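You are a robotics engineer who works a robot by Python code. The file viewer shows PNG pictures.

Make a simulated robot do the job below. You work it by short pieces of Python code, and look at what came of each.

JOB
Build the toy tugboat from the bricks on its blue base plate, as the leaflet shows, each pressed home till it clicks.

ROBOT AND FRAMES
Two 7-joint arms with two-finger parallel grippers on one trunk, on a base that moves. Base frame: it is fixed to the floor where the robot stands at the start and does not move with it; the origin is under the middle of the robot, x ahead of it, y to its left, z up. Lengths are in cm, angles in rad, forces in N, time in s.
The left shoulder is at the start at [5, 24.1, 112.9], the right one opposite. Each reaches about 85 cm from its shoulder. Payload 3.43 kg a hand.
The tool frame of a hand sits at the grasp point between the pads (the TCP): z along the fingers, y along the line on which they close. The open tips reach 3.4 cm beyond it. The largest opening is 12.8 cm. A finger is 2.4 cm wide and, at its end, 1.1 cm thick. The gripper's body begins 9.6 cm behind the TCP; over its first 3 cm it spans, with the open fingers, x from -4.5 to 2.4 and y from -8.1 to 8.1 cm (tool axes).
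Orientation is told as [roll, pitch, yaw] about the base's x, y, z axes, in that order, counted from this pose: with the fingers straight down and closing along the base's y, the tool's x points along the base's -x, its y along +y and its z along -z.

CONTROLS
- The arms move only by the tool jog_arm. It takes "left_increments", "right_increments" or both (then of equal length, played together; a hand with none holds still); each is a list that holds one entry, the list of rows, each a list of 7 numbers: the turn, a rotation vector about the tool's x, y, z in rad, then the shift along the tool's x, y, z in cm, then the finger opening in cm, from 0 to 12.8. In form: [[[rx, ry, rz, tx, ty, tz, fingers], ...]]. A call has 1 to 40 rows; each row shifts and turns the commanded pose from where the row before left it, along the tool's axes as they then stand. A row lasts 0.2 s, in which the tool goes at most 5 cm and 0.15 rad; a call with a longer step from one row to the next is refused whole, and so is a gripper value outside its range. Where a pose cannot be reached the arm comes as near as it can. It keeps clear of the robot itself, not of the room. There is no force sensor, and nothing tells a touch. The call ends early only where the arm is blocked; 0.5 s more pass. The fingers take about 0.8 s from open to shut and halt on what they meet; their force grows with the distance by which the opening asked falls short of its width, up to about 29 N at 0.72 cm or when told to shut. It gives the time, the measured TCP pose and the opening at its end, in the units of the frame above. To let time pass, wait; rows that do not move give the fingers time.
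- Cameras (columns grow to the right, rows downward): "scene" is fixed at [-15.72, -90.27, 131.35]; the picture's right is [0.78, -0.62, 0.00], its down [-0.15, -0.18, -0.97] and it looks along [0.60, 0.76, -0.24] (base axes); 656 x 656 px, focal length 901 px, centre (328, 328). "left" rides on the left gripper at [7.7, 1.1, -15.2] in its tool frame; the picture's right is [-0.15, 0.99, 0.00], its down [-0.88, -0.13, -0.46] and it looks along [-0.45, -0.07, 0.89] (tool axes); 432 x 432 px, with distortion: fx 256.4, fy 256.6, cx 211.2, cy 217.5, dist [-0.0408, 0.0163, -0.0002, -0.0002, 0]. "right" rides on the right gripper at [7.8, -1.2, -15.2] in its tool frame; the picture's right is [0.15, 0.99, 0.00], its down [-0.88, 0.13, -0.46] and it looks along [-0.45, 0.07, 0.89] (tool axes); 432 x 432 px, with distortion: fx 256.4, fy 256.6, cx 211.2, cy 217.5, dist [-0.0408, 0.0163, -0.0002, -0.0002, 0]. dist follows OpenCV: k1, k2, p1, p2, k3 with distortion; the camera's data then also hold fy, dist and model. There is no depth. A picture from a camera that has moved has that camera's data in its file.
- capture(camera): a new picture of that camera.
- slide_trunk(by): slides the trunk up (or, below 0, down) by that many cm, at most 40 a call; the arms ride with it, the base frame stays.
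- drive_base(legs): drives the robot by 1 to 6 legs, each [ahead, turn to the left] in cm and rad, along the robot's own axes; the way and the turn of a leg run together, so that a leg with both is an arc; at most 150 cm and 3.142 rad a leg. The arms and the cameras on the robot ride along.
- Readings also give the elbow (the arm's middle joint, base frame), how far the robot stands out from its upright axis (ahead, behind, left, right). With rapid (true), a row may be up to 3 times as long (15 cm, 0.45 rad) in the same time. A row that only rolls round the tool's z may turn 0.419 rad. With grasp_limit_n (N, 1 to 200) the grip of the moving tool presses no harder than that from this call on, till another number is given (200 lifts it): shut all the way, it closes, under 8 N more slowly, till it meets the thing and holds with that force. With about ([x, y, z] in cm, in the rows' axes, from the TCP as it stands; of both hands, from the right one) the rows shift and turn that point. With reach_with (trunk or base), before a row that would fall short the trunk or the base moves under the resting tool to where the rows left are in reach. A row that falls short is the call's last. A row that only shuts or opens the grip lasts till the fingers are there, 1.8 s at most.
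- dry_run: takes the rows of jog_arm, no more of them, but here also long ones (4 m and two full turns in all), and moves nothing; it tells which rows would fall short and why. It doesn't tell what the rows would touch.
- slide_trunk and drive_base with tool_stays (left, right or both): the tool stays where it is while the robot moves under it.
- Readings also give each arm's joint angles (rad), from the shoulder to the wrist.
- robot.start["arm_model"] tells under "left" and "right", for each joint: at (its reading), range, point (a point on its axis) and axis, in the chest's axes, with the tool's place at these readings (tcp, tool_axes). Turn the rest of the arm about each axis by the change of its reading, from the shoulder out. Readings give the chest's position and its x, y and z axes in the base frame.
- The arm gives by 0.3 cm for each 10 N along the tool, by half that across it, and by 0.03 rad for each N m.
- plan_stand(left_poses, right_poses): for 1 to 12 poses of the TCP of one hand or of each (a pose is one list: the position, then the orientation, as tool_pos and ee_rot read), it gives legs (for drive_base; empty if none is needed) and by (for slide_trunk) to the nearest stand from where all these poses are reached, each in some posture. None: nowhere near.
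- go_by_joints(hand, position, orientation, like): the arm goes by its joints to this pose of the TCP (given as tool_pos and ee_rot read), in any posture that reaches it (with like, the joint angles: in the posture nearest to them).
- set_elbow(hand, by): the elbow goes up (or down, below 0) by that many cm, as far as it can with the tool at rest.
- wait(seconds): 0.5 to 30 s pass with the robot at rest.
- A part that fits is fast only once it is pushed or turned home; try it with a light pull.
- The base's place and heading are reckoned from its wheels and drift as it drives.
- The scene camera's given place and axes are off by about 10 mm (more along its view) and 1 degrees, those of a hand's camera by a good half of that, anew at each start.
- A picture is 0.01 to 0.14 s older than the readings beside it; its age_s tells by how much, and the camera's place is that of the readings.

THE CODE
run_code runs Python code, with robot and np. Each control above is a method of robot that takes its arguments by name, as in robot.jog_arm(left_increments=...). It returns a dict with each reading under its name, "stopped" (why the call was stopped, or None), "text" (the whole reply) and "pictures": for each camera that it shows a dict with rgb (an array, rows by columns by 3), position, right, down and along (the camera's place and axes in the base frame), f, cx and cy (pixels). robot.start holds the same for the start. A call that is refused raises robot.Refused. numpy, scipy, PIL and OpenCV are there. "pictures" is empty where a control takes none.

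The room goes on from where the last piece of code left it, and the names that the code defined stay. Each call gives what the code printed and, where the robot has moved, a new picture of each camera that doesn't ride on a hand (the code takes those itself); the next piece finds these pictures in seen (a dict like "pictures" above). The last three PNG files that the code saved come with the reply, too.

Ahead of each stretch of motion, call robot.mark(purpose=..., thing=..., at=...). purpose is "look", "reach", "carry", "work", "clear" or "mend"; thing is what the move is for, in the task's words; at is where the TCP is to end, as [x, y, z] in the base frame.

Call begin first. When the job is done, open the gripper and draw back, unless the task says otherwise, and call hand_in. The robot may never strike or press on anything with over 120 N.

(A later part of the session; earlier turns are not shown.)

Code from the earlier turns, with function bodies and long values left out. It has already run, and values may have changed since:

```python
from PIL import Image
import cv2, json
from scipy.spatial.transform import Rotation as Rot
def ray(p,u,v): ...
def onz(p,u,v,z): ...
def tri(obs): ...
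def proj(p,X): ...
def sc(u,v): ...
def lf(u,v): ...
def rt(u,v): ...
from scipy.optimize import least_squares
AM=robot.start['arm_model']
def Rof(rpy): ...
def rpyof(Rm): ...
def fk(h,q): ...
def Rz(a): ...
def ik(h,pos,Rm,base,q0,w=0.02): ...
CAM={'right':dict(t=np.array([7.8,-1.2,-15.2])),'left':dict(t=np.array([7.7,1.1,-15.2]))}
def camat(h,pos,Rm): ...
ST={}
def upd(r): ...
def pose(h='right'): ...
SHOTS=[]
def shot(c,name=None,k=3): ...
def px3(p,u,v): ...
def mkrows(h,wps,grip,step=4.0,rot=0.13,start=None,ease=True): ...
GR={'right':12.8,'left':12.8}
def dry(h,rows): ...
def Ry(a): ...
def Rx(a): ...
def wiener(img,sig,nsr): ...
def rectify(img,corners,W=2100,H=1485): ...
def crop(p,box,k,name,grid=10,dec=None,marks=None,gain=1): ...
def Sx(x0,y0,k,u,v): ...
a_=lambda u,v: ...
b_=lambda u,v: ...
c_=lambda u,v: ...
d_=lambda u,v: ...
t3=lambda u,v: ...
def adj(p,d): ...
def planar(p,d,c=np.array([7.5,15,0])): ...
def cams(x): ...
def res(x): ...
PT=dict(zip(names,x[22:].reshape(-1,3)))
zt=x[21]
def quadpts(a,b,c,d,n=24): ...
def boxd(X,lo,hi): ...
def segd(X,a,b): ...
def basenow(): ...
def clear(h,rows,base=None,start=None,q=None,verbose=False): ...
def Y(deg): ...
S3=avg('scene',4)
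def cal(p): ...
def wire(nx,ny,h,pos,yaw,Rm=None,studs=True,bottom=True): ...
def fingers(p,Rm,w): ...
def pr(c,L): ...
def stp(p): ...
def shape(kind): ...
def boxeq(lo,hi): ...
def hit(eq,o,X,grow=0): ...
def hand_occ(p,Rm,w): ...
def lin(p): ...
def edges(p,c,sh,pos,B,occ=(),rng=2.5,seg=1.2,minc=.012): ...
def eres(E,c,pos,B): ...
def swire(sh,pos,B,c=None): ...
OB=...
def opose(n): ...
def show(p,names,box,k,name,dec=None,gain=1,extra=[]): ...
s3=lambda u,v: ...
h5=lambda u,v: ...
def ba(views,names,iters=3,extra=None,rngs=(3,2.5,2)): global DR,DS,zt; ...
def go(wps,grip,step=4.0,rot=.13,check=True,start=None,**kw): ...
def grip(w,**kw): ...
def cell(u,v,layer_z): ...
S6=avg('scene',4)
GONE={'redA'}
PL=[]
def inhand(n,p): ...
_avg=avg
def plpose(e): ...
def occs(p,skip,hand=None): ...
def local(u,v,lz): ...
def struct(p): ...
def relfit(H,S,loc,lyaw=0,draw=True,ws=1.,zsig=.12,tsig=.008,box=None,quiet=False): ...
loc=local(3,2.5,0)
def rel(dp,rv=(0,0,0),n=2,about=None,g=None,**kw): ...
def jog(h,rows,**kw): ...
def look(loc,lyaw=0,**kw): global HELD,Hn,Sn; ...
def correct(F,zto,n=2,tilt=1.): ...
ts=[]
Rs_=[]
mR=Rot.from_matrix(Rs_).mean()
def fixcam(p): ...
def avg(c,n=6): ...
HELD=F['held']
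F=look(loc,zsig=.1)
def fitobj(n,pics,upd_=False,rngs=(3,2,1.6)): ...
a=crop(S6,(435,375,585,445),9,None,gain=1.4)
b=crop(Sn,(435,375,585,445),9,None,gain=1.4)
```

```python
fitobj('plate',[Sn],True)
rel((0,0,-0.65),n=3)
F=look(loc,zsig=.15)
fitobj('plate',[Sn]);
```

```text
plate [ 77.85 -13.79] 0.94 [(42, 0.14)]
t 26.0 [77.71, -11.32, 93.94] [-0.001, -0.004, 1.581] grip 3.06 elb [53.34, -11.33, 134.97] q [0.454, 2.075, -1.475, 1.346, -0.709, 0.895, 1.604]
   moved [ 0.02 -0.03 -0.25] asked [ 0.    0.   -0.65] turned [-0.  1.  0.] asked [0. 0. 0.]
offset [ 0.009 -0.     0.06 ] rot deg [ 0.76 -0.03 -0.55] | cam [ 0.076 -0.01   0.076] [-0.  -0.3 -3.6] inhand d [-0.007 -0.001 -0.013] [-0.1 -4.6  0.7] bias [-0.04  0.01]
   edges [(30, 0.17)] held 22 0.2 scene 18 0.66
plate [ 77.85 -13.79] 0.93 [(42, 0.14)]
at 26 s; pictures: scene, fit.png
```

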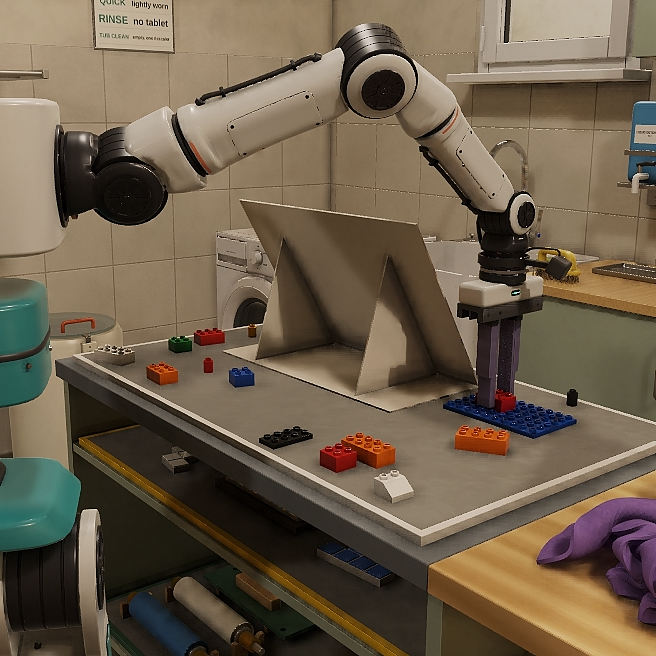

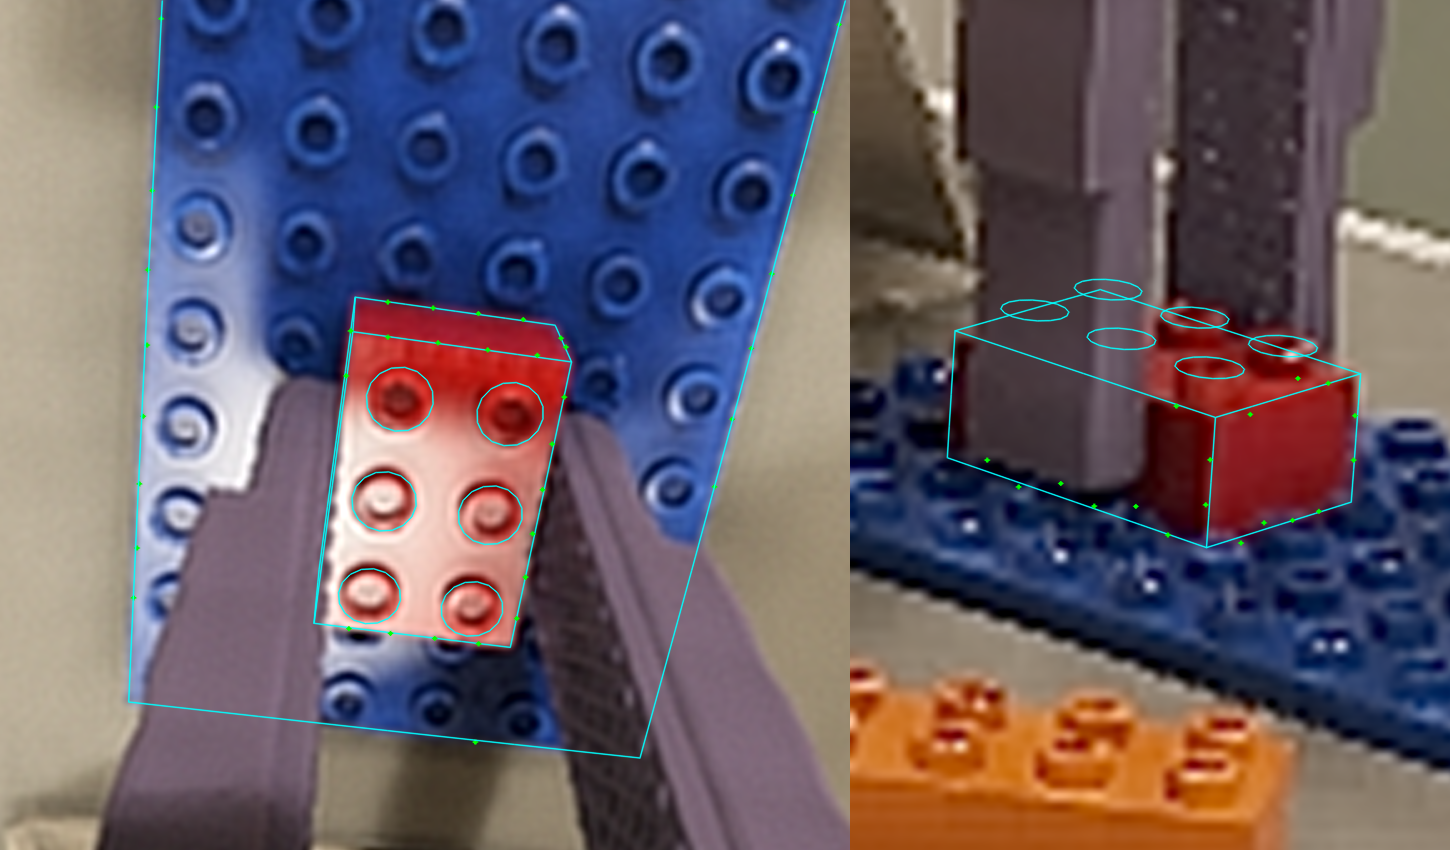

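```python
rel((0,0,-0.35),n=2)
F=look(loc,zsig=.15)
```

```text
t 26.6 [77.71, -11.32, 93.93] [-0.001, -0.004, 1.58] grip 3.06 elb [53.33, -11.32, 134.82] q [0.454, 2.072, -1.475, 1.339, -0.707, 0.897, 1.6]
   moved [ 0.    0.   -0.01] asked [ 0.    0.   -0.35] turned [-0.  0. -1.] asked [0. 0. 0.]
offset [0.012 0.01  0.051] rot deg [ 0.84 -0.02 -0.57] | cam [ 0.075 -0.004  0.077] [-0.1 -0.3 -3.3] inhand d [-0.005 -0.001  0.006] [ 0.1 -1.5  0.1] bias [-0.05  0.01]
   edges [(30, 0.2)] held 22 0.22 scene 18 0.61
at 27 s; pictures: scene, fit.png
```

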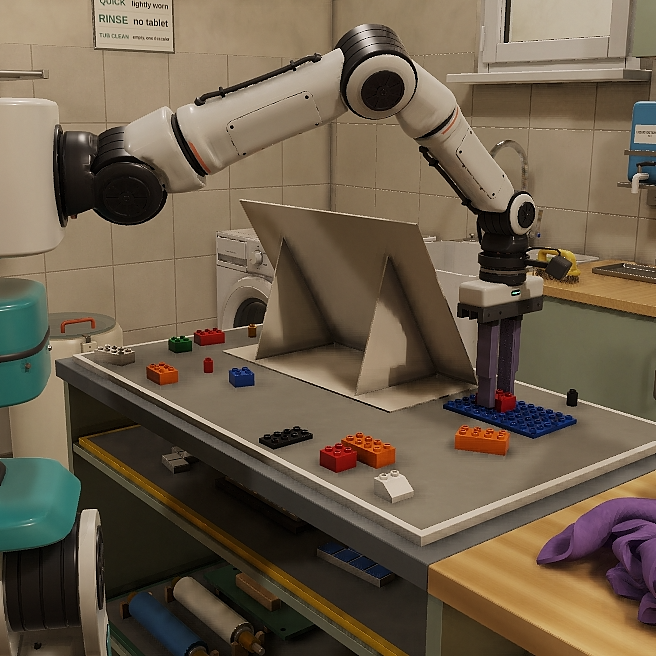

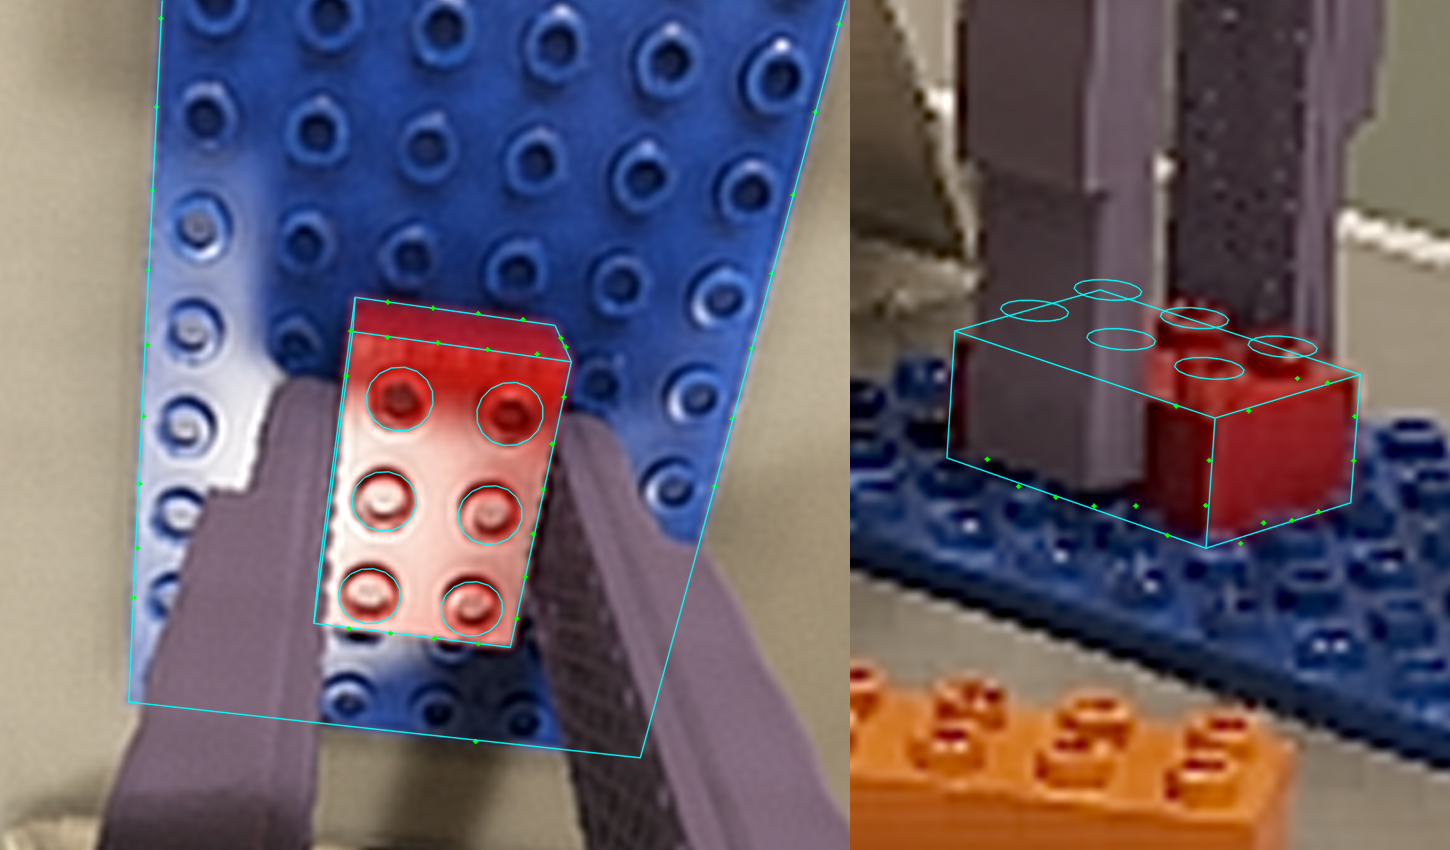

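```python
Hp,Sp=Hn,Sn
rel((0,0,1.62),n=4)
Hn=avg('right',4);Sn=avg('scene',3)
def shift(A,B,box):
    x0,y0,x1,y1=box;a=A['rgbf'][y0:y1,x0:x1].mean(2).astype(np.float32);b=B['rgbf'][y0:y1,x0:x1].mean(2).astype(np.float32)
    w=np.eye(2,3,dtype=np.float32)
    try: cc,w=cv2.findTransformECC(a,b,w,cv2.MOTION_TRANSLATION,(3,60,1e-5),None,3)
    except cv2.error: return None
    return w[:,2].round(2),round(cc,3)
print('plate in hand picture',shift(Hp,Hn,(190,70,280,150)))
print('scene: plate near',shift(Sp,Sn,(515,405,580,440)),'plate far',shift(Sp,Sn,(440,395,475,418)),'brick',shift(Sp,Sn,(478,375,520,408)))
a=crop(Sp,(435,375,585,445),9,None,gain=1.4);b=crop(Sn,(435,375,585,445),9,None,gain=1.4)
Image.fromarray(np.vstack([a,b])).save('a.png')
```

```text
t 27.8 [77.68, -11.27, 94.1] [-0.001, -0.003, 1.58] grip 3.06 elb [53.03, -11.58, 135.02] q [0.48, 2.084, -1.475, 1.354, -0.737, 0.909, 1.623]
   moved [-0.03  0.05  0.17] asked [0.   0.   1.62] turned [-1. -0.  0.] asked [0. 0. 0.]
plate in hand picture (array([ 0.02, -0.  ], dtype=float32), 0.99)
scene: plate near (array([-0.26, -1.16], dtype=float32), 0.941) plate far (array([-0.11, -1.26], dtype=float32), 0.926) brick (array([-0.2 , -0.64], dtype=float32), 0.972)
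at 28 s; pictures: scene, a.png
```

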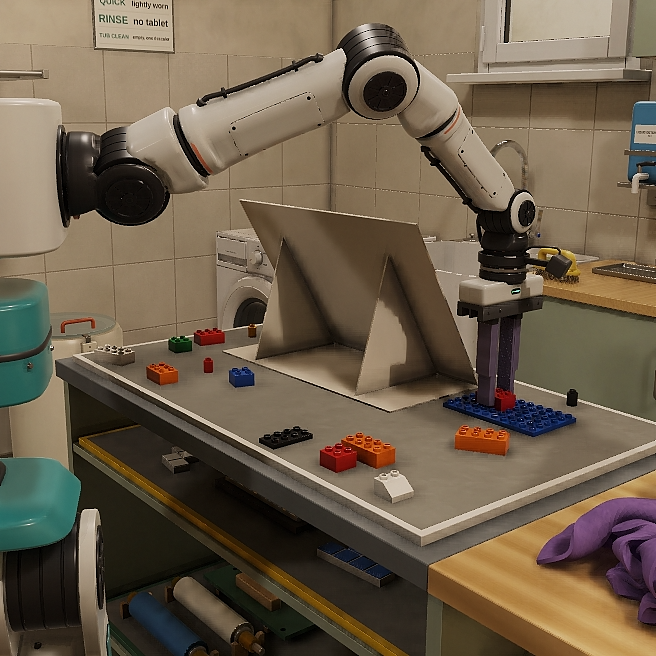

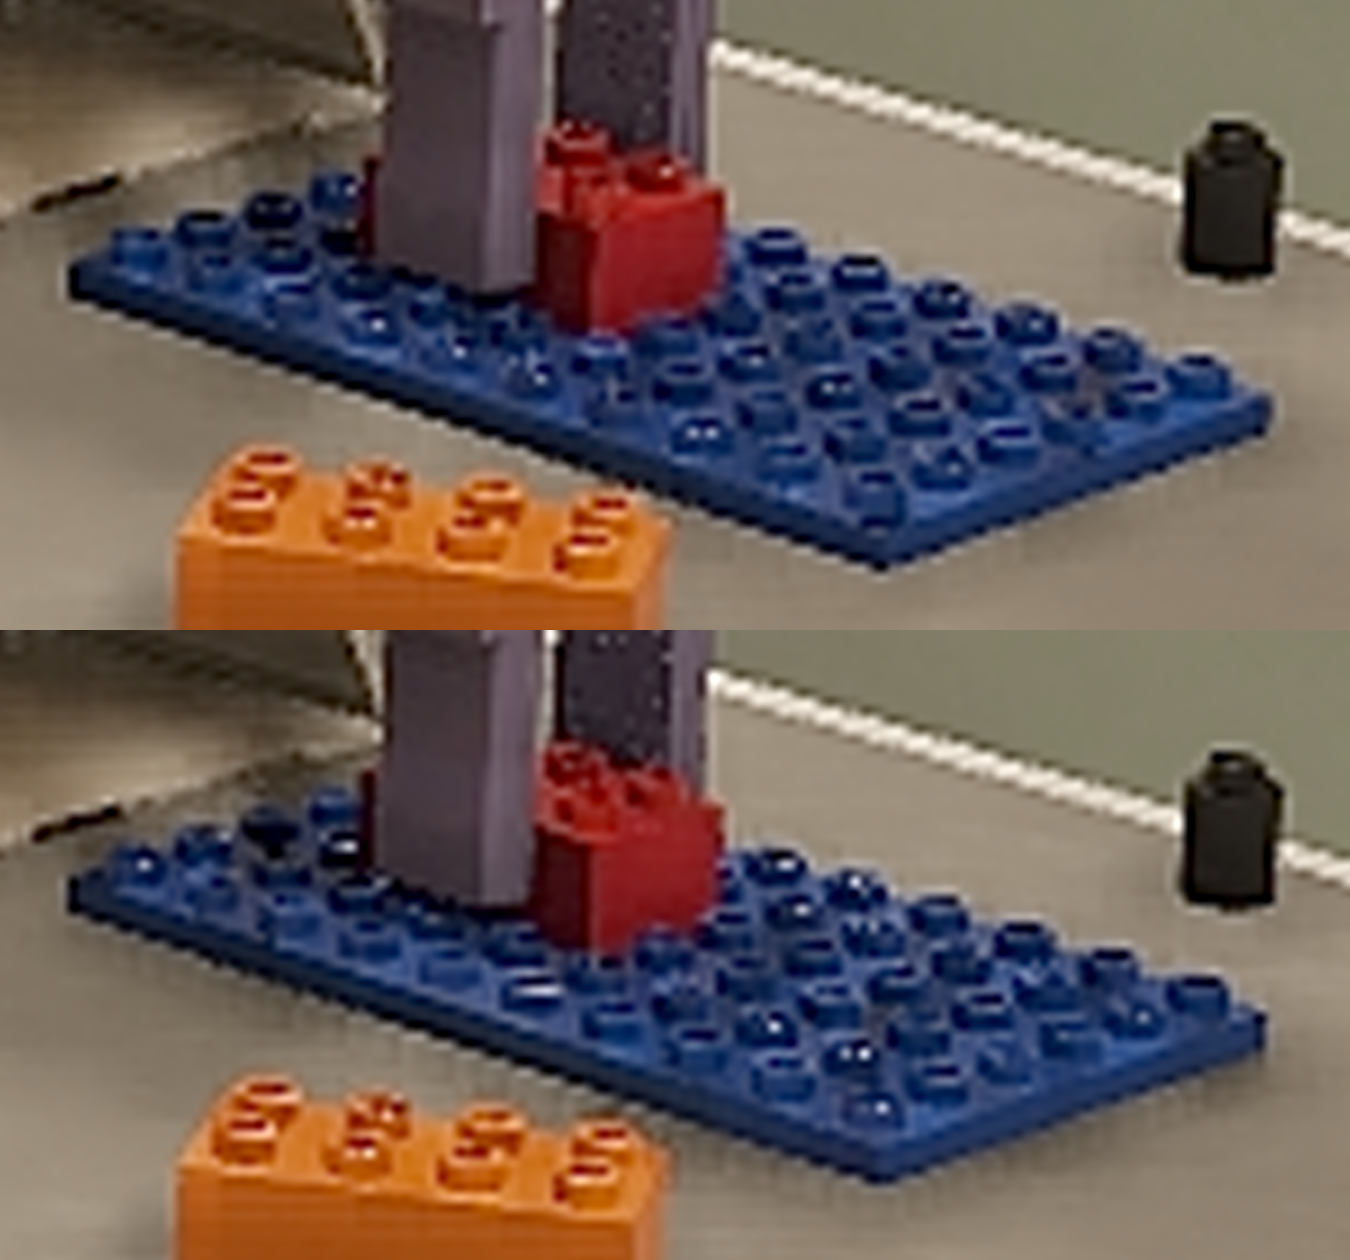

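```python
STAND=np.vstack([quadpts(PT['topR'],PT['topL'],PT['botR']+PT['topL']-PT['topR'],PT['botR'],45),
 quadpts(PT['supR'],(72.7,6.2,109.8),(72.7,6.2,109.8),(84,6.5,89.3)),quadpts(PT['supL'],(71.8,31.4,109.8),(71.8,31.4,109.8),(83.3,31.6,89.3))])
print(PT['topR'],PT['topL'],PT['botR'],PT['supR'],PT['supL'])
def clear(h,rows,base=None,start=None,q=None,verbose=False):
    p,Rm=start if start else pose(h);q=np.array(ST[h+'_joint angles']) if q is None else q;base=base or basenow();out=[]
    rg=np.array(AM[h]['range'])
    for r in rows:
        p=p+Rm@np.array(r[3:6]);Rm=Rm@Rot.from_rotvec(r[:3]).as_matrix();w=max(r[6],3.2)/2+1.7;wb=max(6,w)
        X=(STAND-p)@Rm
        q,e,pts=ik(h,p,Rm,base,q,w=.1)
        mg=np.minimum(q-rg[:,0],rg[:,1]-q)
        out.append([boxd(X,(-1.2,-w,-9.6),(1.2,w,3.4)),boxd(X,(-4.5,-wb,-15),(2.4,wb,-9.6)),boxd(X,(2,-4,-19),(11,2,-13)),segd(X,np.array([0,0,-15.]),np.array([0,0,-24.]))-3.8,segd(STAND,pts[3],pts[5])-3.8,-e])
        if verbose: print(p.round(1),np.round(out[-1],1),q.round(2),'lim',mg.argmin()+1,mg.min().round(2),'elb',pts[3].round(0))
    out=np.array(out)
    print('clear fingers,body,cam,wrist,forearm,-ikerr',out.min(0),'at',out.argmin(0),'q_end',q)
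    return q
o=OB['redB'];yB=180+np.degrees(o[3])
p0=pose()[0]
wps=[((p0[0],p0[1],96.6),Y(90.5),4.8,2),((68,-11,96.8),Y(92)),((63,-6.5,96.8),Y(92),5,3),((62,2,96.8),Y(95),5,3),((58,20,98),Y(115)),((57,36,99),Y(150)),((61.5,46.5,98.5),Y(yB))]
rows=mkrows('right',wps,5.6);print(len(rows),dry('right',rows));q=clear('right',rows,verbose=True)
st=(np.array(wps[-1][0]),wps[-1][1])
rows2=mkrows('right',[((o[1],o[2],96.5),Y(yB)),((o[1],o[2],93.2),Y(yB))],5.6,step=2,start=st);clear('right',rows2,start=st,q=q,verbose=True)
```

```text
[ 69.44  -2.45 115.58] [ 68.66  39.42 115.74] [84.67 -2.02 89.43] [66.17  5.68 89.43] [65.78 31.05 89.35]
22 every row is in reach
[ 77.7 -11.3  96.4] [ 7.8  4.4 11.2  6.4  8.3 -0. ] [ 0.47  2.13 -1.44  1.37 -0.74  0.95  1.63] lim 2 0.44 elb [ 52. -12. 136.]
[ 76.2 -11.2  96.7] [ 7.8  4.4 11.   5.9  8.  -0. ] [ 0.48  2.18 -1.46  1.44 -0.74  0.92  1.63] lim 2 0.39 elb [ 51. -12. 137.]
[ 71.4 -11.1  96.8] [ 7.6  4.2 10.7  4.9  6.3 -0. ] [ 0.49  2.3  -1.52  1.67 -0.76  0.81  1.66] lim 2 0.26 elb [ 49. -12. 140.]
[ 67.5 -10.9  96.8] [ 7.7  3.9 10.4  4.9  6.1 -0. ] [ 0.49  2.39 -1.57  1.83 -0.78  0.73  1.67] lim 2 0.17 elb [ 46. -12. 142.]
[64.8 -9.3 96.8] [ 7.4  2.4  8.8  4.5  5.8 -0. ] [ 0.45  2.45 -1.56  1.96 -0.81  0.66  1.73] lim 2 0.12 elb [ 46. -12. 143.]
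[63.1 -6.9 96.8] [ 7.2  2.3  6.7  3.9  5.3 -0. ] [ 0.39  2.48 -1.52  2.07 -0.83  0.59  1.81] lim 2 0.09 elb [ 45. -10. 144.]
[62.6 -4.4 96.8] [ 7.   2.7  4.6  3.3  4.8 -0. ] [ 0.33  2.48 -1.44  2.12 -0.84  0.56  1.88] lim 2 0.08 elb [ 46.  -9. 145.]
[62.4 -1.5 96.8] [ 5.9  2.8  3.1  3.3  4.7 -0. ] [ 0.26  2.48 -1.35  2.17 -0.85  0.53  1.96] lim 2 0.09 elb [ 47.  -7. 146.]
[62.1  1.6 96.8] [ 2.9  2.9  3.   3.5  4.9 -0. ] [ 0.18  2.48 -1.23  2.21 -0.86  0.51  2.06] lim 2 0.09 elb [ 48.  -6. 146.]
[61.4  5.  96.9] [ 1.7  3.3  2.8  4.1  5.5 -0. ] [ 0.1   2.48 -1.1   2.25 -0.88  0.49  2.13] lim 2 0.08 elb [ 49.  -4. 146.]
[60.5  8.8 97.1] [ 3.7  3.8  2.6  5.   6.3 -0. ] [ 0.01  2.5  -0.95  2.29 -0.89  0.47  2.2 ] lim 2 0.07 elb [ 50.  -1. 147.]
[59.4 12.7 97.4] [ 7.9  4.5  2.9  5.9  7.3 -0. ] [-0.08  2.52 -0.78  2.31 -0.9   0.48  2.28] lim 2 0.05 elb [ 50.   1. 147.]
[58.5 16.6 97.7] [ 9.4  5.   3.   6.8  8.2 -0. ] [-0.15  2.52 -0.6   2.3  -0.93  0.51  2.37] lim 2 0.05 elb [ 51.   3. 147.]
[58.  20.2 98. ] [ 9.6  5.3  2.9  7.2  8.7 -0. ] [-0.23  2.52 -0.44  2.27 -0.93  0.55  2.41] lim 2 0.05 elb [ 52.   5. 147.]
[57.7 23.6 98.3] [ 7.5  5.5  2.1  7.5  9.1 -0. ] [-0.31  2.51 -0.3   2.22 -0.92  0.6   2.37] lim 2 0.05 elb [ 52.   6. 146.]
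[57.4 26.9 98.5] [ 6.1  5.7  1.5  7.7  9.4 -0. ] [-0.39  2.52 -0.16  2.16 -0.91  0.65  2.31] lim 2 0.05 elb [ 53.   8. 145.]
[57.2 30.1 98.8] [ 6.3  6.1  1.1  7.9  9.6 -0. ] [-0.47  2.52 -0.03  2.08 -0.9   0.7   2.24] lim 2 0.05 elb [ 54.  10. 144.]
[57.  33.3 99. ] [ 8.4  6.5  0.6  7.9  9.8 -0. ] [-0.56  2.52  0.09  2.   -0.91  0.76  2.16] lim 2 0.05 elb [ 55.  12. 143.]
[57.  36.6 99. ] [10.4  7.   0.2  7.9  9.8 -0. ] [-0.65  2.52  0.22  1.9  -0.92  0.83  2.07] lim 2 0.05 elb [ 55.  14. 142.]
[57.8 39.9 98.9] [10.7  8.   0.   7.   9.  -0. ] [-0.77  2.52  0.34  1.77 -0.93  0.91  1.95] lim 2 0.05 elb [ 56.  15. 140.]
[59.5 43.2 98.8] [10.7  7.7  0.   6.1  8.1 -0. ] [-0.9   2.52  0.47  1.6  -0.95  1.    1.79] lim 2 0.05 elb [ 57.  17. 138.]
[61.5 46.5 98.5] [ 9.8  6.   3.7  6.3  7.7 -0. ] [-1.05  2.52  0.64  1.4  -1.    1.11  1.63] lim 2 0.05 elb [ 58.  19. 134.]
clear fingers,body,cam,wrist,forearm,-ikerr [ 1.75  2.32  0.    3.25  4.74 -0.  ] at [ 9  5 19  7  7 21] q_end [-1.05  2.52  0.64  1.4  -1.    1.11  1.63]
[63.8 46.5 98.2] [ 8.3  4.1  4.   4.7  6.2 -0. ] [-1.08  2.5   0.65  1.32 -0.99  1.13  1.55] lim 2 0.06 elb [ 58.  19. 134.]
[65.5 46.4 97.5] [ 7.2  3.   4.1  3.9  4.9 -0.1] [-1.1   2.52  0.61  1.26 -0.94  1.12  1.49] lim 1 0.05 elb [ 58.  20. 133.]
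[66.2 46.4 96.5] [ 6.8  2.9  4.1  3.6  4.  -0.5] [-1.1   2.52  0.57  1.26 -0.92  1.08  1.47] lim 1 0.05 elb [ 58.  20. 133.]
[66.2 46.4 95.2] [ 7.5  3.6  4.   3.6  3.  -1. ] [-1.1   2.52  0.54  1.28 -0.92  1.03  1.47] lim 1 0.05 elb [ 58.  20. 133.]
[66.2 46.4 93.2] [ 8.4  4.6  3.8  3.6  1.8 -1.8] [-1.1   2.52  0.49  1.32 -0.91  0.96  1.47] lim 1 0.05 elb [ 58.  20. 133.]
clear fingers,body,cam,wrist,forearm,-ikerr [ 6.81  2.91  3.78  3.62  1.81 -1.84] at [2 2 4 3 4 4] q_end [-1.1   2.52  0.49  1.32 -0.91  0.96  1.47]
at 28 s; pictures: scene
```

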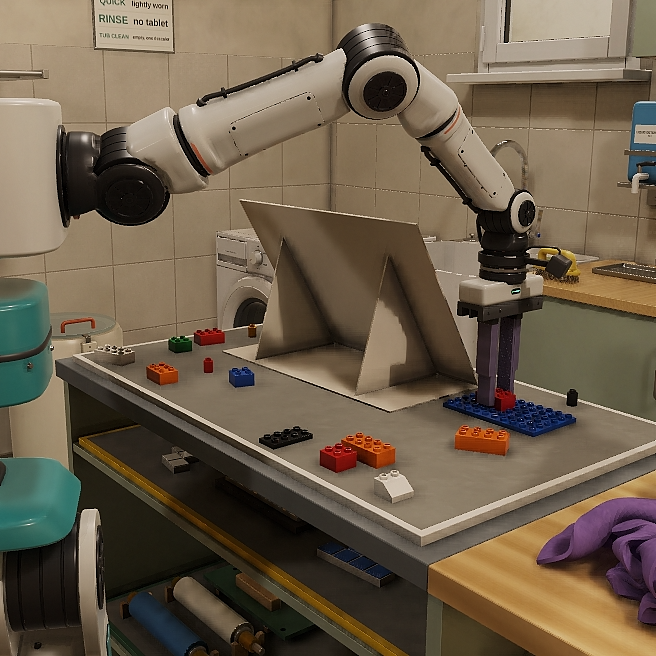

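```python
rgR=np.array(AM['right']['range'])
def ikm(pos,Rm,base,q0,wc=0):
    """IK that keeps away from the joint ends"""
    bx,by,th,cz=base;B=Rz(th);c=np.array([bx,by,cz]);pl=B.T@(np.array(pos)-c);Rl=B.T@Rm
    def f(q):
        p,Rq,pts=fk('right',q);mg=np.minimum(q-rgR[:,0],rgR[:,1]-q)
        return np.r_[20*(p-pl),600*Rot.from_matrix(Rq.T@Rl).as_rotvec(),np.exp(-mg/.12),.01*(q-q0)]
    s=least_squares(f,q0,max_nfev=60);q=s.x;p,Rq,pts=fk('right',q);pts=pts@B.T+c
    mg=np.minimum(q-rgR[:,0],rgR[:,1]-q)
    return q,np.linalg.norm(p-pl),mg,segd(STAND,pts[3],pts[5])-3.8,pts[3]
b0=basenow();print(b0)
qL=np.array([-0.9,2.45,0.47,1.6,-0.95,1.,1.5])
def tiltR(yaw,t): return Y(yaw)@Ry(np.radians(t))   # t>0: fingers lean toward tool +x, wrist away from the camera's side
for n,yaws,ts in [('redB',[172.7],[0,8,15]),('green',[82.4,172.4],[0]),('white',[107,287],[0]),('blue',[72,162],[0]),('redr',[90,180],[0])]:
    for yw in yaws:
        for t in ts:
            for dz in (0,-6):
                Rm=tiltR(yw,t);pos=np.array([OB[n][1],OB[n][2],89.8])-Rm[:,2]*3.4
                qq=qL.copy();qq[6]=np.radians((70+180-yw))
                q,e,mg,cl,el=ikm(pos,Rm,(b0[0],b0[1],b0[2],b0[3]+dz),qq)
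                print(n,yw,t,dz,'e',round(e,2),q,'min',mg.argmin()+1,mg.min().round(2),'forearm',round(cl,1),el.round(0))
qR=np.array([0.4,2.45,-1.5,2.1,-0.8,.6,1.5])
for n,yaws in [('orA',[91.8,181.8]),('orB',[121]),('slope',[88]),('blackp',[91])]:
    for yw in yaws:
        for z in (93.2,97):
            Rm=Y(yw);qq=qR.copy();qq[6]=np.radians(180-yw)
            q,e,mg,cl,el=ikm((OB[n][1],OB[n][2],z),Rm,b0,qq)
            print(n,yw,z,'e',round(e,2),q,'min',mg.argmin()+1,mg.min().round(2),'forearm',round(cl,1),el.round(0))
```

```text
(8.1, 14.63, np.float64(1.0658151874855855), 123.0)
redB 172.7 0 0 e 0.0 [-1.18  2.57  0.53  1.2  -0.86  1.01  1.43] min 1 -0.02 forearm 2.1 [ 58.  22. 132.]
redB 172.7 0 -6 e 0.0 [-1.09  2.5   0.65  1.23 -0.96  1.17  1.47] min 1 0.06 forearm 1.5 [ 58.  19. 127.]
redB 172.7 8 0 e 0.0 [-1.16  2.56  0.58  1.32 -1.13  1.    1.67] min 1 -0.01 forearm 4.6 [ 58.  22. 132.]
redB 172.7 8 -6 e 0.0 [-1.08  2.5   0.7   1.35 -1.18  1.17  1.67] min 2 0.07 forearm 4.1 [ 58.  19. 128.]
redB 172.7 15 0 e 0.0 [-1.17  2.58  0.62  1.41 -1.33  1.03  1.86] min 1 -0.02 forearm 6.8 [ 58.  22. 132.]
redB 172.7 15 -6 e 0.0 [-1.09  2.51  0.73  1.43 -1.35  1.19  1.83] min 2 0.05 forearm 6.4 [ 58.  20. 128.]
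green 82.4 0 0 e 0.01 [-1.    2.7   0.31  1.52 -0.73  0.79  3.13] min 2 -0.14 forearm 7.0 [ 55.  23. 137.]
green 82.4 0 -6 e 0.01 [-0.86  2.68  0.32  1.54 -0.71  0.92  3.12] min 2 -0.12 forearm 6.9 [ 54.  21. 134.]
green 172.4 0 0 e 0.0 [-1.11  2.51  0.6   1.52 -1.07  0.97  1.74] min 1 0.05 forearm 6.5 [ 58.  20. 133.]
green 172.4 0 -6 e 0.0 [-1.02  2.44  0.71  1.54 -1.1   1.14  1.75] min 2 0.12 forearm 6.2 [ 59.  17. 129.]
white 107 0 0 e 0.03 [-0.99  2.76  0.53  1.78 -1.02  0.78  3.21] min 7 -0.2 forearm 17.3 [ 53.  24. 137.]
white 107 0 -6 e 0.01 [-0.87  2.72  0.58  1.8  -0.94  0.91  3.16] min 7 -0.16 forearm 17.1 [ 53.  22. 134.]
white 287 0 0 e 0.0 [-1.16  2.58  0.8   1.78 -1.29  1.    0.19] min 2 -0.01 forearm 15.1 [ 57.  22. 133.]
white 287 0 -6 e 0.0 [-1.08  2.52  0.91  1.8  -1.24  1.16  0.17] min 2 0.05 forearm 13.0 [ 58.  20. 128.]
blue 72 0 0 e 0.01 [-0.54  2.68 -0.39  2.26 -0.68  0.25  3.04] min 2 -0.12 forearm 8.6 [ 52.  14. 146.]
blue 72 0 -6 e 0.0 [-0.28  2.65 -0.4   2.29 -0.71  0.49  3.06] min 2 -0.09 forearm 8.6 [ 49.   8. 142.]
blue 162 0 0 e 0.0 [-0.16  1.91 -0.27  2.26 -1.58  1.02  2.06] min 4 0.25 forearm 8.6 [ 59.  -4. 132.]
blue 162 0 -6 e 0.0 [ 0.12  1.94 -0.33  2.29 -1.41  1.19  1.98] min 4 0.22 forearm 8.6 [ 57.  -6. 128.]
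redr 90 0 0 e 0.0 [-0.66  2.65 -0.07  2.09 -0.85  0.45  3.06] min 2 -0.09 forearm 9.1 [ 53.  16. 143.]
redr 90 0 -6 e 0.0 [-0.46  2.6  -0.05  2.11 -0.81  0.65  3.02] min 2 -0.03 forearm 9.1 [ 52.  11. 140.]
redr 180 0 0 e 0.0 [-0.75  2.14  0.32  2.09 -1.43  0.94  1.84] min 1 0.4 forearm 8.9 [ 61.   6. 134.]
redr 180 0 -6 e 0.0 [-0.62  2.03  0.42  2.11 -1.36  1.18  1.8 ] min 4 0.4 forearm 8.7 [ 60.   3. 128.]
orA 91.8 93.2 e 0.0 [-0.04  2.42 -1.89  2.27  0.94  0.31 -0.13] min 2 0.15 forearm 17.1 [ 51.  -3. 145.]
orA 91.8 97 e 0.0 [-0.85  2.4  -1.72  2.29  1.39  0.97 -0.41] min 2 0.17 forearm 15.1 [ 59.  10. 137.]
orA 181.8 93.2 e 0.0 [-0.17  2.39 -1.85  2.27  1.13  0.4  -1.85] min 2 0.18 forearm 16.8 [ 53.  -1. 144.]
orA 181.8 97 e 0.0 [-0.7   2.42 -1.76  2.29  1.32  0.85 -1.95] min 2 0.15 forearm 16.1 [ 58.   9. 140.]
orB 121 93.2 e 0.0 [ 0.06  2.24 -1.82  1.68  0.24  0.59  0.17] min 2 0.32 forearm 13.4 [ 53.  -6. 141.]
orB 121 97 e 0.0 [ 0.08  2.34 -1.81  1.69  0.15  0.66  0.24] min 2 0.22 forearm 14.6 [ 51.  -6. 143.]
slope 88 93.2 e 0.0 [ 0.07  2.27 -2.31  2.07  1.04  0.56 -0.38] min 3 0.26 forearm 23.5 [ 52.  -7. 142.]
slope 88 97 e 0.0 [-0.19  2.26 -2.26  2.09  1.11  0.78 -0.41] min 3 0.31 forearm 22.6 [ 55.  -3. 141.]
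blackp 91 93.2 e 0.01 [ 0.42  2.55 -1.75  2.63 -1.96  0.34  2.87] min 4 -0.11 forearm 18.3 [ 43. -11. 145.]
blackp 91 97 e 0.02 [-0.35  2.71 -1.57  2.66  1.43  0.35 -0.37] min 2 -0.14 forearm 18.9 [ 49.   8. 149.]
at 28 s; pictures: none, as the robot has not moved
```

```python
m_=AM['right'];PP=np.array(m_['point']);AA=np.array(m_['axis']);AA/=np.linalg.norm(AA,axis=1,keepdims=True);AT=np.array(m_['at'])
def rotv(a,t,X,p):
    X=X-p;c=np.cos(t)[:,None];s=np.sin(t)[:,None];return p+X*c+np.cross(a,X)*s+a*(X@a)[:,None]*(1-c)
def fk4(Q):
    n=len(Q);W=np.tile(PP[5],(n,1));E=np.tile(PP[3],(n,1))
    for i in (3,2,1,0):
        W=rotv(AA[i],Q[:,i]-AT[i],W,PP[i])
        if i<3: E=rotv(AA[i],Q[:,i]-AT[i],E,PP[i])
    return W,E
rng_=np.random.default_rng(0)
Q=np.c_[rng_.uniform(-1.15,1.6,3000000),rng_.uniform(1.6,2.565,3000000),rng_.uniform(-2.56,2.56,3000000),rng_.uniform(.035,2.513,3000000)]
Ww,Ew=fk4(Q);keep=(Ww[:,2]>-12)&(Ww[:,2]<10)&(Ew[:,2]>0);Q,Ww,Ew=Q[keep],Ww[keep],Ew[keep]
MG=np.minimum(Q-rgR[:4,0],rgR[:4,1]-Q);MG[:,3]=np.minimum((Q[:,3]-.3)*.4,(2.513-Q[:,3])*1.5);MGm=MG.min(1)
from scipy.spatial import cKDTree
KT=cKDTree(Ww);print(len(Q),np.linalg.norm(Ww-PP[1],axis=1).max())
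TG={'redB':(66.2,46.4,93.2),'green':(59.2,44.9,93.2),'white':(46.9,45.4,93.2),'blue':(56.6,21.8,93.2),'orA':(51.6,-13.4,93.2),'orAh':(52.5,-13.4,97.5),'slope':(46.8,-23,93.2),'slopeh':(47.5,-23,97.5),'blackp':(47.3,-2.3,92.7),'blackph':(49.5,-4,95.5),'pl_red':(77.8,-16.2,93.2),'pl_slope':(77.8,-18.6,97),'c1':(62.5,-6,96.8),'c2':(62,0,96.8),'c3':(62,6,96.8),'c4':(61,14,96.8)}
def score(bx,by,th,cz=122.9):
    B=Rz(th);out={}
    for n,t in TG.items():
        w=B.T@(np.array(t)+[0,0,23.6]-[bx,by,cz]);i=KT.query_ball_point(w,.9)
        out[n]=MGm[i].max() if i else -1
    return out
res_=[]
for th in range(60,101,5):
    for bx in np.arange(-2,9,1.):
        for by in np.arange(-4,18,2.):
            o=score(bx,by,np.radians(th));res_.append((min(o.values()),th,bx,by,o))
res_.sort(key=lambda r:-r[0])
for r in res_[:10]: print(np.round(r[:4],2),{k:round(float(v),2) for k,v in r[4].items()})
print({k:round(float(v),2) for k,v in score(8,14.6,1.066).items()})
```

```text
855886 61.13162573999014
[ 0.15 90.    1.    4.  ] {'redB': 0.19, 'green': 0.44, 'white': 0.46, 'blue': 0.42, 'orA': 0.4, 'orAh': 0.31, 'slope': 0.51, 'slopeh': 0.63, 'blackp': 0.2, 'blackph': 0.28, 'pl_red': 0.19, 'pl_slope': 0.15, 'c1': 0.42, 'c2': 0.29, 'c3': 0.16, 'c4': 0.2}
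[  0.14 100.     3.     2.  ] {'redB': 0.35, 'green': 0.48, 'white': 0.62, 'blue': 0.22, 'orA': 0.35, 'orAh': 0.26, 'slope': 0.61, 'slopeh': 0.44, 'blackp': 0.23, 'blackph': 0.33, 'pl_red': 0.16, 'pl_slope': 0.14, 'c1': 0.44, 'c2': 0.46, 'c3': 0.3, 'c4': 0.14}
[ 0.14 90.    2.    4.  ] {'redB': 0.23, 'green': 0.45, 'white': 0.46, 'blue': 0.42, 'orA': 0.46, 'orAh': 0.41, 'slope': 0.5, 'slopeh': 0.65, 'blackp': 0.15, 'blackph': 0.28, 'pl_red': 0.21, 'pl_slope': 0.19, 'c1': 0.42, 'c2': 0.27, 'c3': 0.14, 'c4': 0.16}
[ 0.14 95.    2.    0.  ] {'redB': 0.16, 'green': 0.42, 'white': 0.48, 'blue': 0.4, 'orA': 0.49, 'orAh': 0.38, 'slope': 0.52, 'slopeh': 0.62, 'blackp': 0.14, 'blackph': 0.24, 'pl_red': 0.23, 'pl_slope': 0.19, 'c1': 0.45, 'c2': 0.25, 'c3': 0.16, 'c4': 0.16}
[  0.14 100.     6.     6.  ] {'redB': 0.46, 'green': 0.58, 'white': 0.7, 'blue': 0.14, 'orA': 0.52, 'orAh': 0.59, 'slope': 0.52, 'slopeh': 0.54, 'blackp': 0.2, 'blackph': 0.31, 'pl_red': 0.2, 'pl_slope': 0.15, 'c1': 0.37, 'c2': 0.45, 'c3': 0.36, 'c4': 0.17}
[ 0.13 90.    2.    6.  ] {'redB': 0.34, 'green': 0.48, 'white': 0.54, 'blue': 0.35, 'orA': 0.44, 'orAh': 0.39, 'slope': 0.54, 'slopeh': 0.62, 'blackp': 0.21, 'blackph': 0.29, 'pl_red': 0.18, 'pl_slope': 0.15, 'c1': 0.45, 'c2': 0.31, 'c3': 0.18, 'c4': 0.13}
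[ 0.13 95.    7.   10.  ] {'redB': 0.51, 'green': 0.62, 'white': 0.63, 'blue': 0.13, 'orA': 0.52, 'orAh': 0.32, 'slope': 0.53, 'slopeh': 0.55, 'blackp': 0.23, 'blackph': 0.36, 'pl_red': 0.2, 'pl_slope': 0.17, 'c1': 0.37, 'c2': 0.48, 'c3': 0.33, 'c4': 0.14}
[ 0.13 75.    2.   14.  ] {'redB': 0.2, 'green': 0.31, 'white': 0.31, 'blue': 0.54, 'orA': 0.53, 'orAh': 0.46, 'slope': 0.41, 'slopeh': 0.35, 'blackp': 0.22, 'blackph': 0.25, 'pl_red': 0.18, 'pl_slope': 0.13, 'c1': 0.31, 'c2': 0.15, 'c3': 0.13, 'c4': 0.29}
[ 0.13 85.    3.   10.  ] {'redB': 0.34, 'green': 0.52, 'white': 0.44, 'blue': 0.36, 'orA': 0.45, 'orAh': 0.39, 'slope': 0.61, 'slopeh': 0.61, 'blackp': 0.21, 'blackph': 0.28, 'pl_red': 0.19, 'pl_slope': 0.16, 'c1': 0.43, 'c2': 0.26, 'c3': 0.14, 'c4': 0.13}
[  0.12 100.     5.     4.  ] {'redB': 0.42, 'green': 0.54, 'white': 0.66, 'blue': 0.17, 'orA': 0.55, 'orAh': 0.34, 'slope': 0.59, 'slopeh': 0.61, 'blackp': 0.19, 'blackph': 0.31, 'pl_red': 0.19, 'pl_slope': 0.17, 'c1': 0.42, 'c2': 0.47, 'c3': 0.35, 'c4': 0.12}
{'redB': -1.0, 'green': 0.02, 'white': -1.0, 'blue': 0.41, 'orA': 0.26, 'orAh': 0.14, 'slope': 0.55, 'slopeh': 0.34, 'blackp': -1.0, 'blackph': -1.0, 'pl_red': 0.39, 'pl_slope': 0.37, 'c1': 0.11, 'c2': 0.24, 'c3': 0.39, 'c4': 0.44}
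at 28 s; pictures: none, as the robot has not moved
```

```python
robot.mark(purpose='clear',thing='red 2x3 brick',at=[59,-14.5,97])
jog('right',[[0,0,0,0,0,.25,0],[0,0,0,0,0,0,4.8]])
PL.append((OB['redA'][0],local(3,2.5,0),0));HELD=None
p0=pose()[0]
wps=[((p0[0],p0[1],96.8),Y(90.5),4.8,2),((72,-12.3,97.3),Y(90)),((59,-14.5,97),Y(80))]
rows=mkrows('right',wps,5.6);clear('right',rows)
go(wps,5.6)
Hn=avg('right',4);Sn=avg('scene',4)
fitobj('plate',[Sn],True)
def showS(p,box,k,name,gain=1.3,dec=None,wirefr=True):
    c=cal(p);M=[]
    if wirefr:
        for s_,pos,B,k_ in struct(p): M+=[m for m in swire(s_,pos,B,c) if len(m)<10]
    return crop(p,box,k,name,marks=M,gain=gain,dec=dec)
showS(Sn,(435,365,585,445),9,'a');
```

```text
t 28.7 [77.8, -11.15, 93.94] [-0.001, -0.003, 1.58] grip 4.87 elb [52.83, -11.45, 135.24] q [0.48, 2.079, -1.478, 1.353, -0.737, 0.906, 1.623]
clear fingers,body,cam,wrist,forearm,-ikerr [ 7.7   4.34 11.09  6.02  7.81 -0.01] at [0 0 0 2 3 6] q_end [ 0.14  2.52 -1.78  2.05 -0.04  0.45  1.1 ]
t 30.6 [58.81, -14.7, 96.89] [-0.003, -0.001, 1.399] grip 5.56 elb [42.95, -10.36, 145.67] q [0.398, 2.566, -1.792, 2.049, -0.562, 0.522, 1.545]
   err [-0.19 -0.2  -0.11] [ 0. -3.  3.] mrad
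plate [ 77.92 -13.73] 1.03 [(40, 0.16)]
at 31 s; pictures: scene, a.png
```

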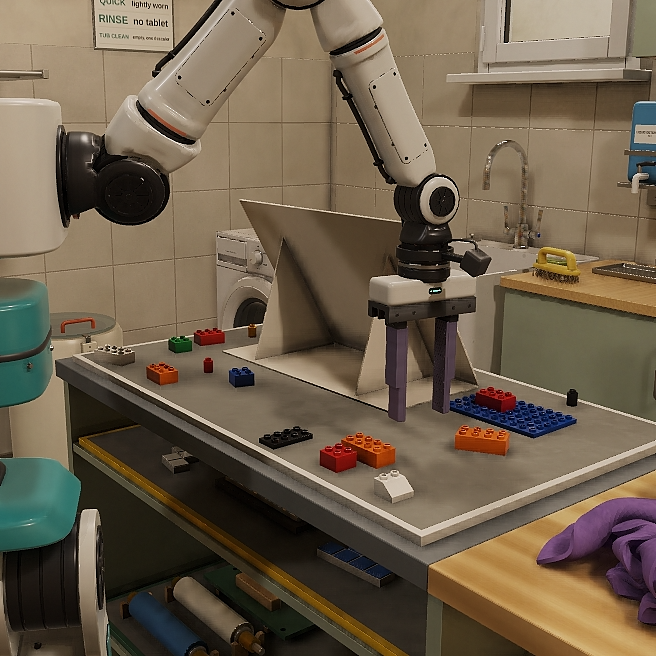

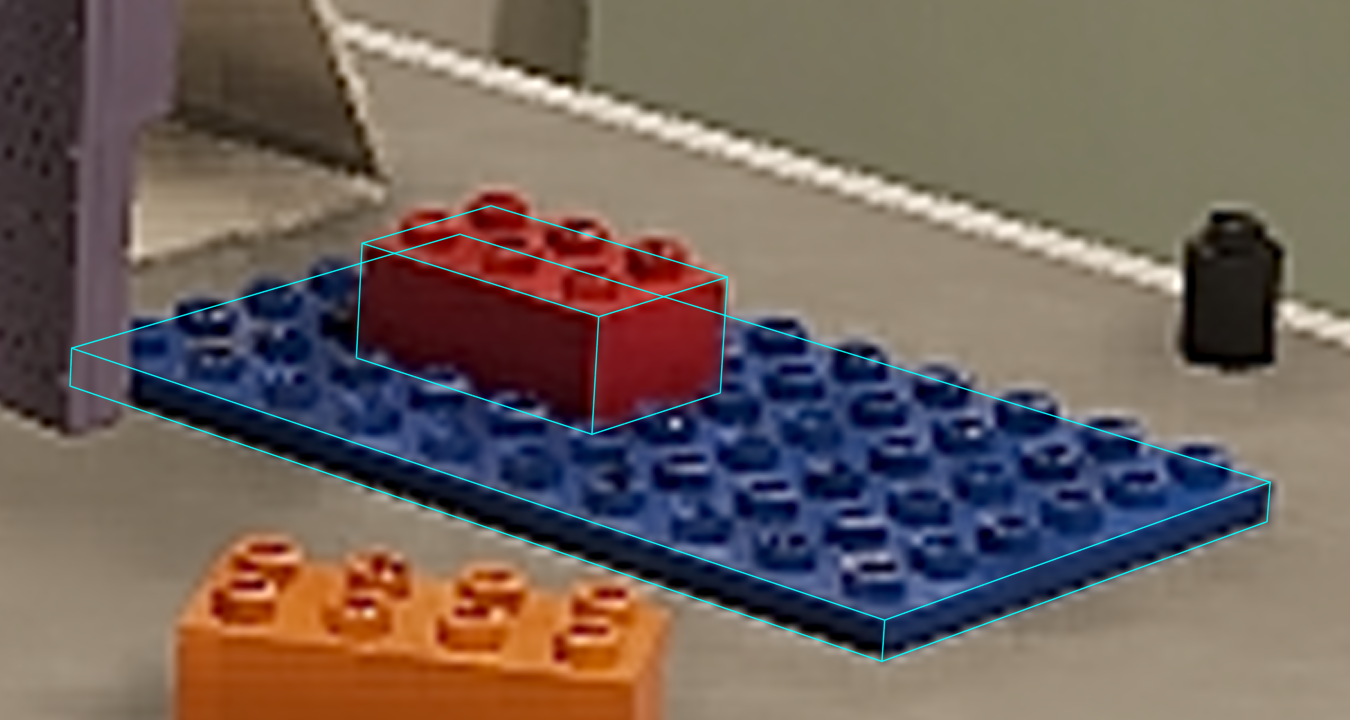

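```python
robot.mark(purpose='reach',thing='second red 2x3 brick',at=[66.2,46.4,93.2])
r=upd(robot.drive_base(legs=[[-10.8,0],[0,.51]]));print(r['stopped'],ST['robot x, y, heading'],ST['right_tool_pos'],ST['right_ee_rot'],ST['chest position'])
ODO=np.zeros(3)
def toW(p,Rm): B=Rz(ODO[2]);return B@p+[ODO[0],ODO[1],0],B@Rm
def pose(h='right'): return toW(np.array(ST[h+'_tool_pos'],float),Rof(ST[h+'_ee_rot']))
def basenow():
    ax=np.array(ST['chest axes']);c,_=toW(np.array(ST['chest position']),np.eye(3));return (c[0],c[1],np.arctan2(ax[0][1],ax[0][0])+ODO[2],c[2])
def setcam(p):
    p2,R2=toW(*p['raw']);p['st']['right_tool_pos']=p2;p['st']['right_ee_rot']=rpyof(R2);c=camat('right',p2,R2)
    for k in('position','right','down','along'): p[k]=c[k]
def avg(c,n=6):
    p=_avg(c,n);p['gone']=set(GONE);p['held']=HELD;p['PL']=list(PL);fixcam(p);p['raw']=stp(p)
    if c=='right': setcam(p)
    else:
        p['st']=dict(p['st']);p2,R2=pose();p['st']['right_tool_pos']=p2;p['st']['right_ee_rot']=rpyof(R2)
    return p
Hn=avg('right',4);Sn=avg('scene',4)
show(Hn,[n for n in OB if n not in GONE],(0,0,432,300),3,'a')
show(Sn,[],(270,280,400,420),7,'b',extra=pr(cal(Sn),fingers(*pose(),5.6)))
```

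```text
None [3.05, 5.17, 1.567] [61.4, 3.91, 96.84] [0.003, -0.002, 1.901] [2.88, 5.07, 122.82]
at 34 s; pictures: scene, a.png, b.png
```

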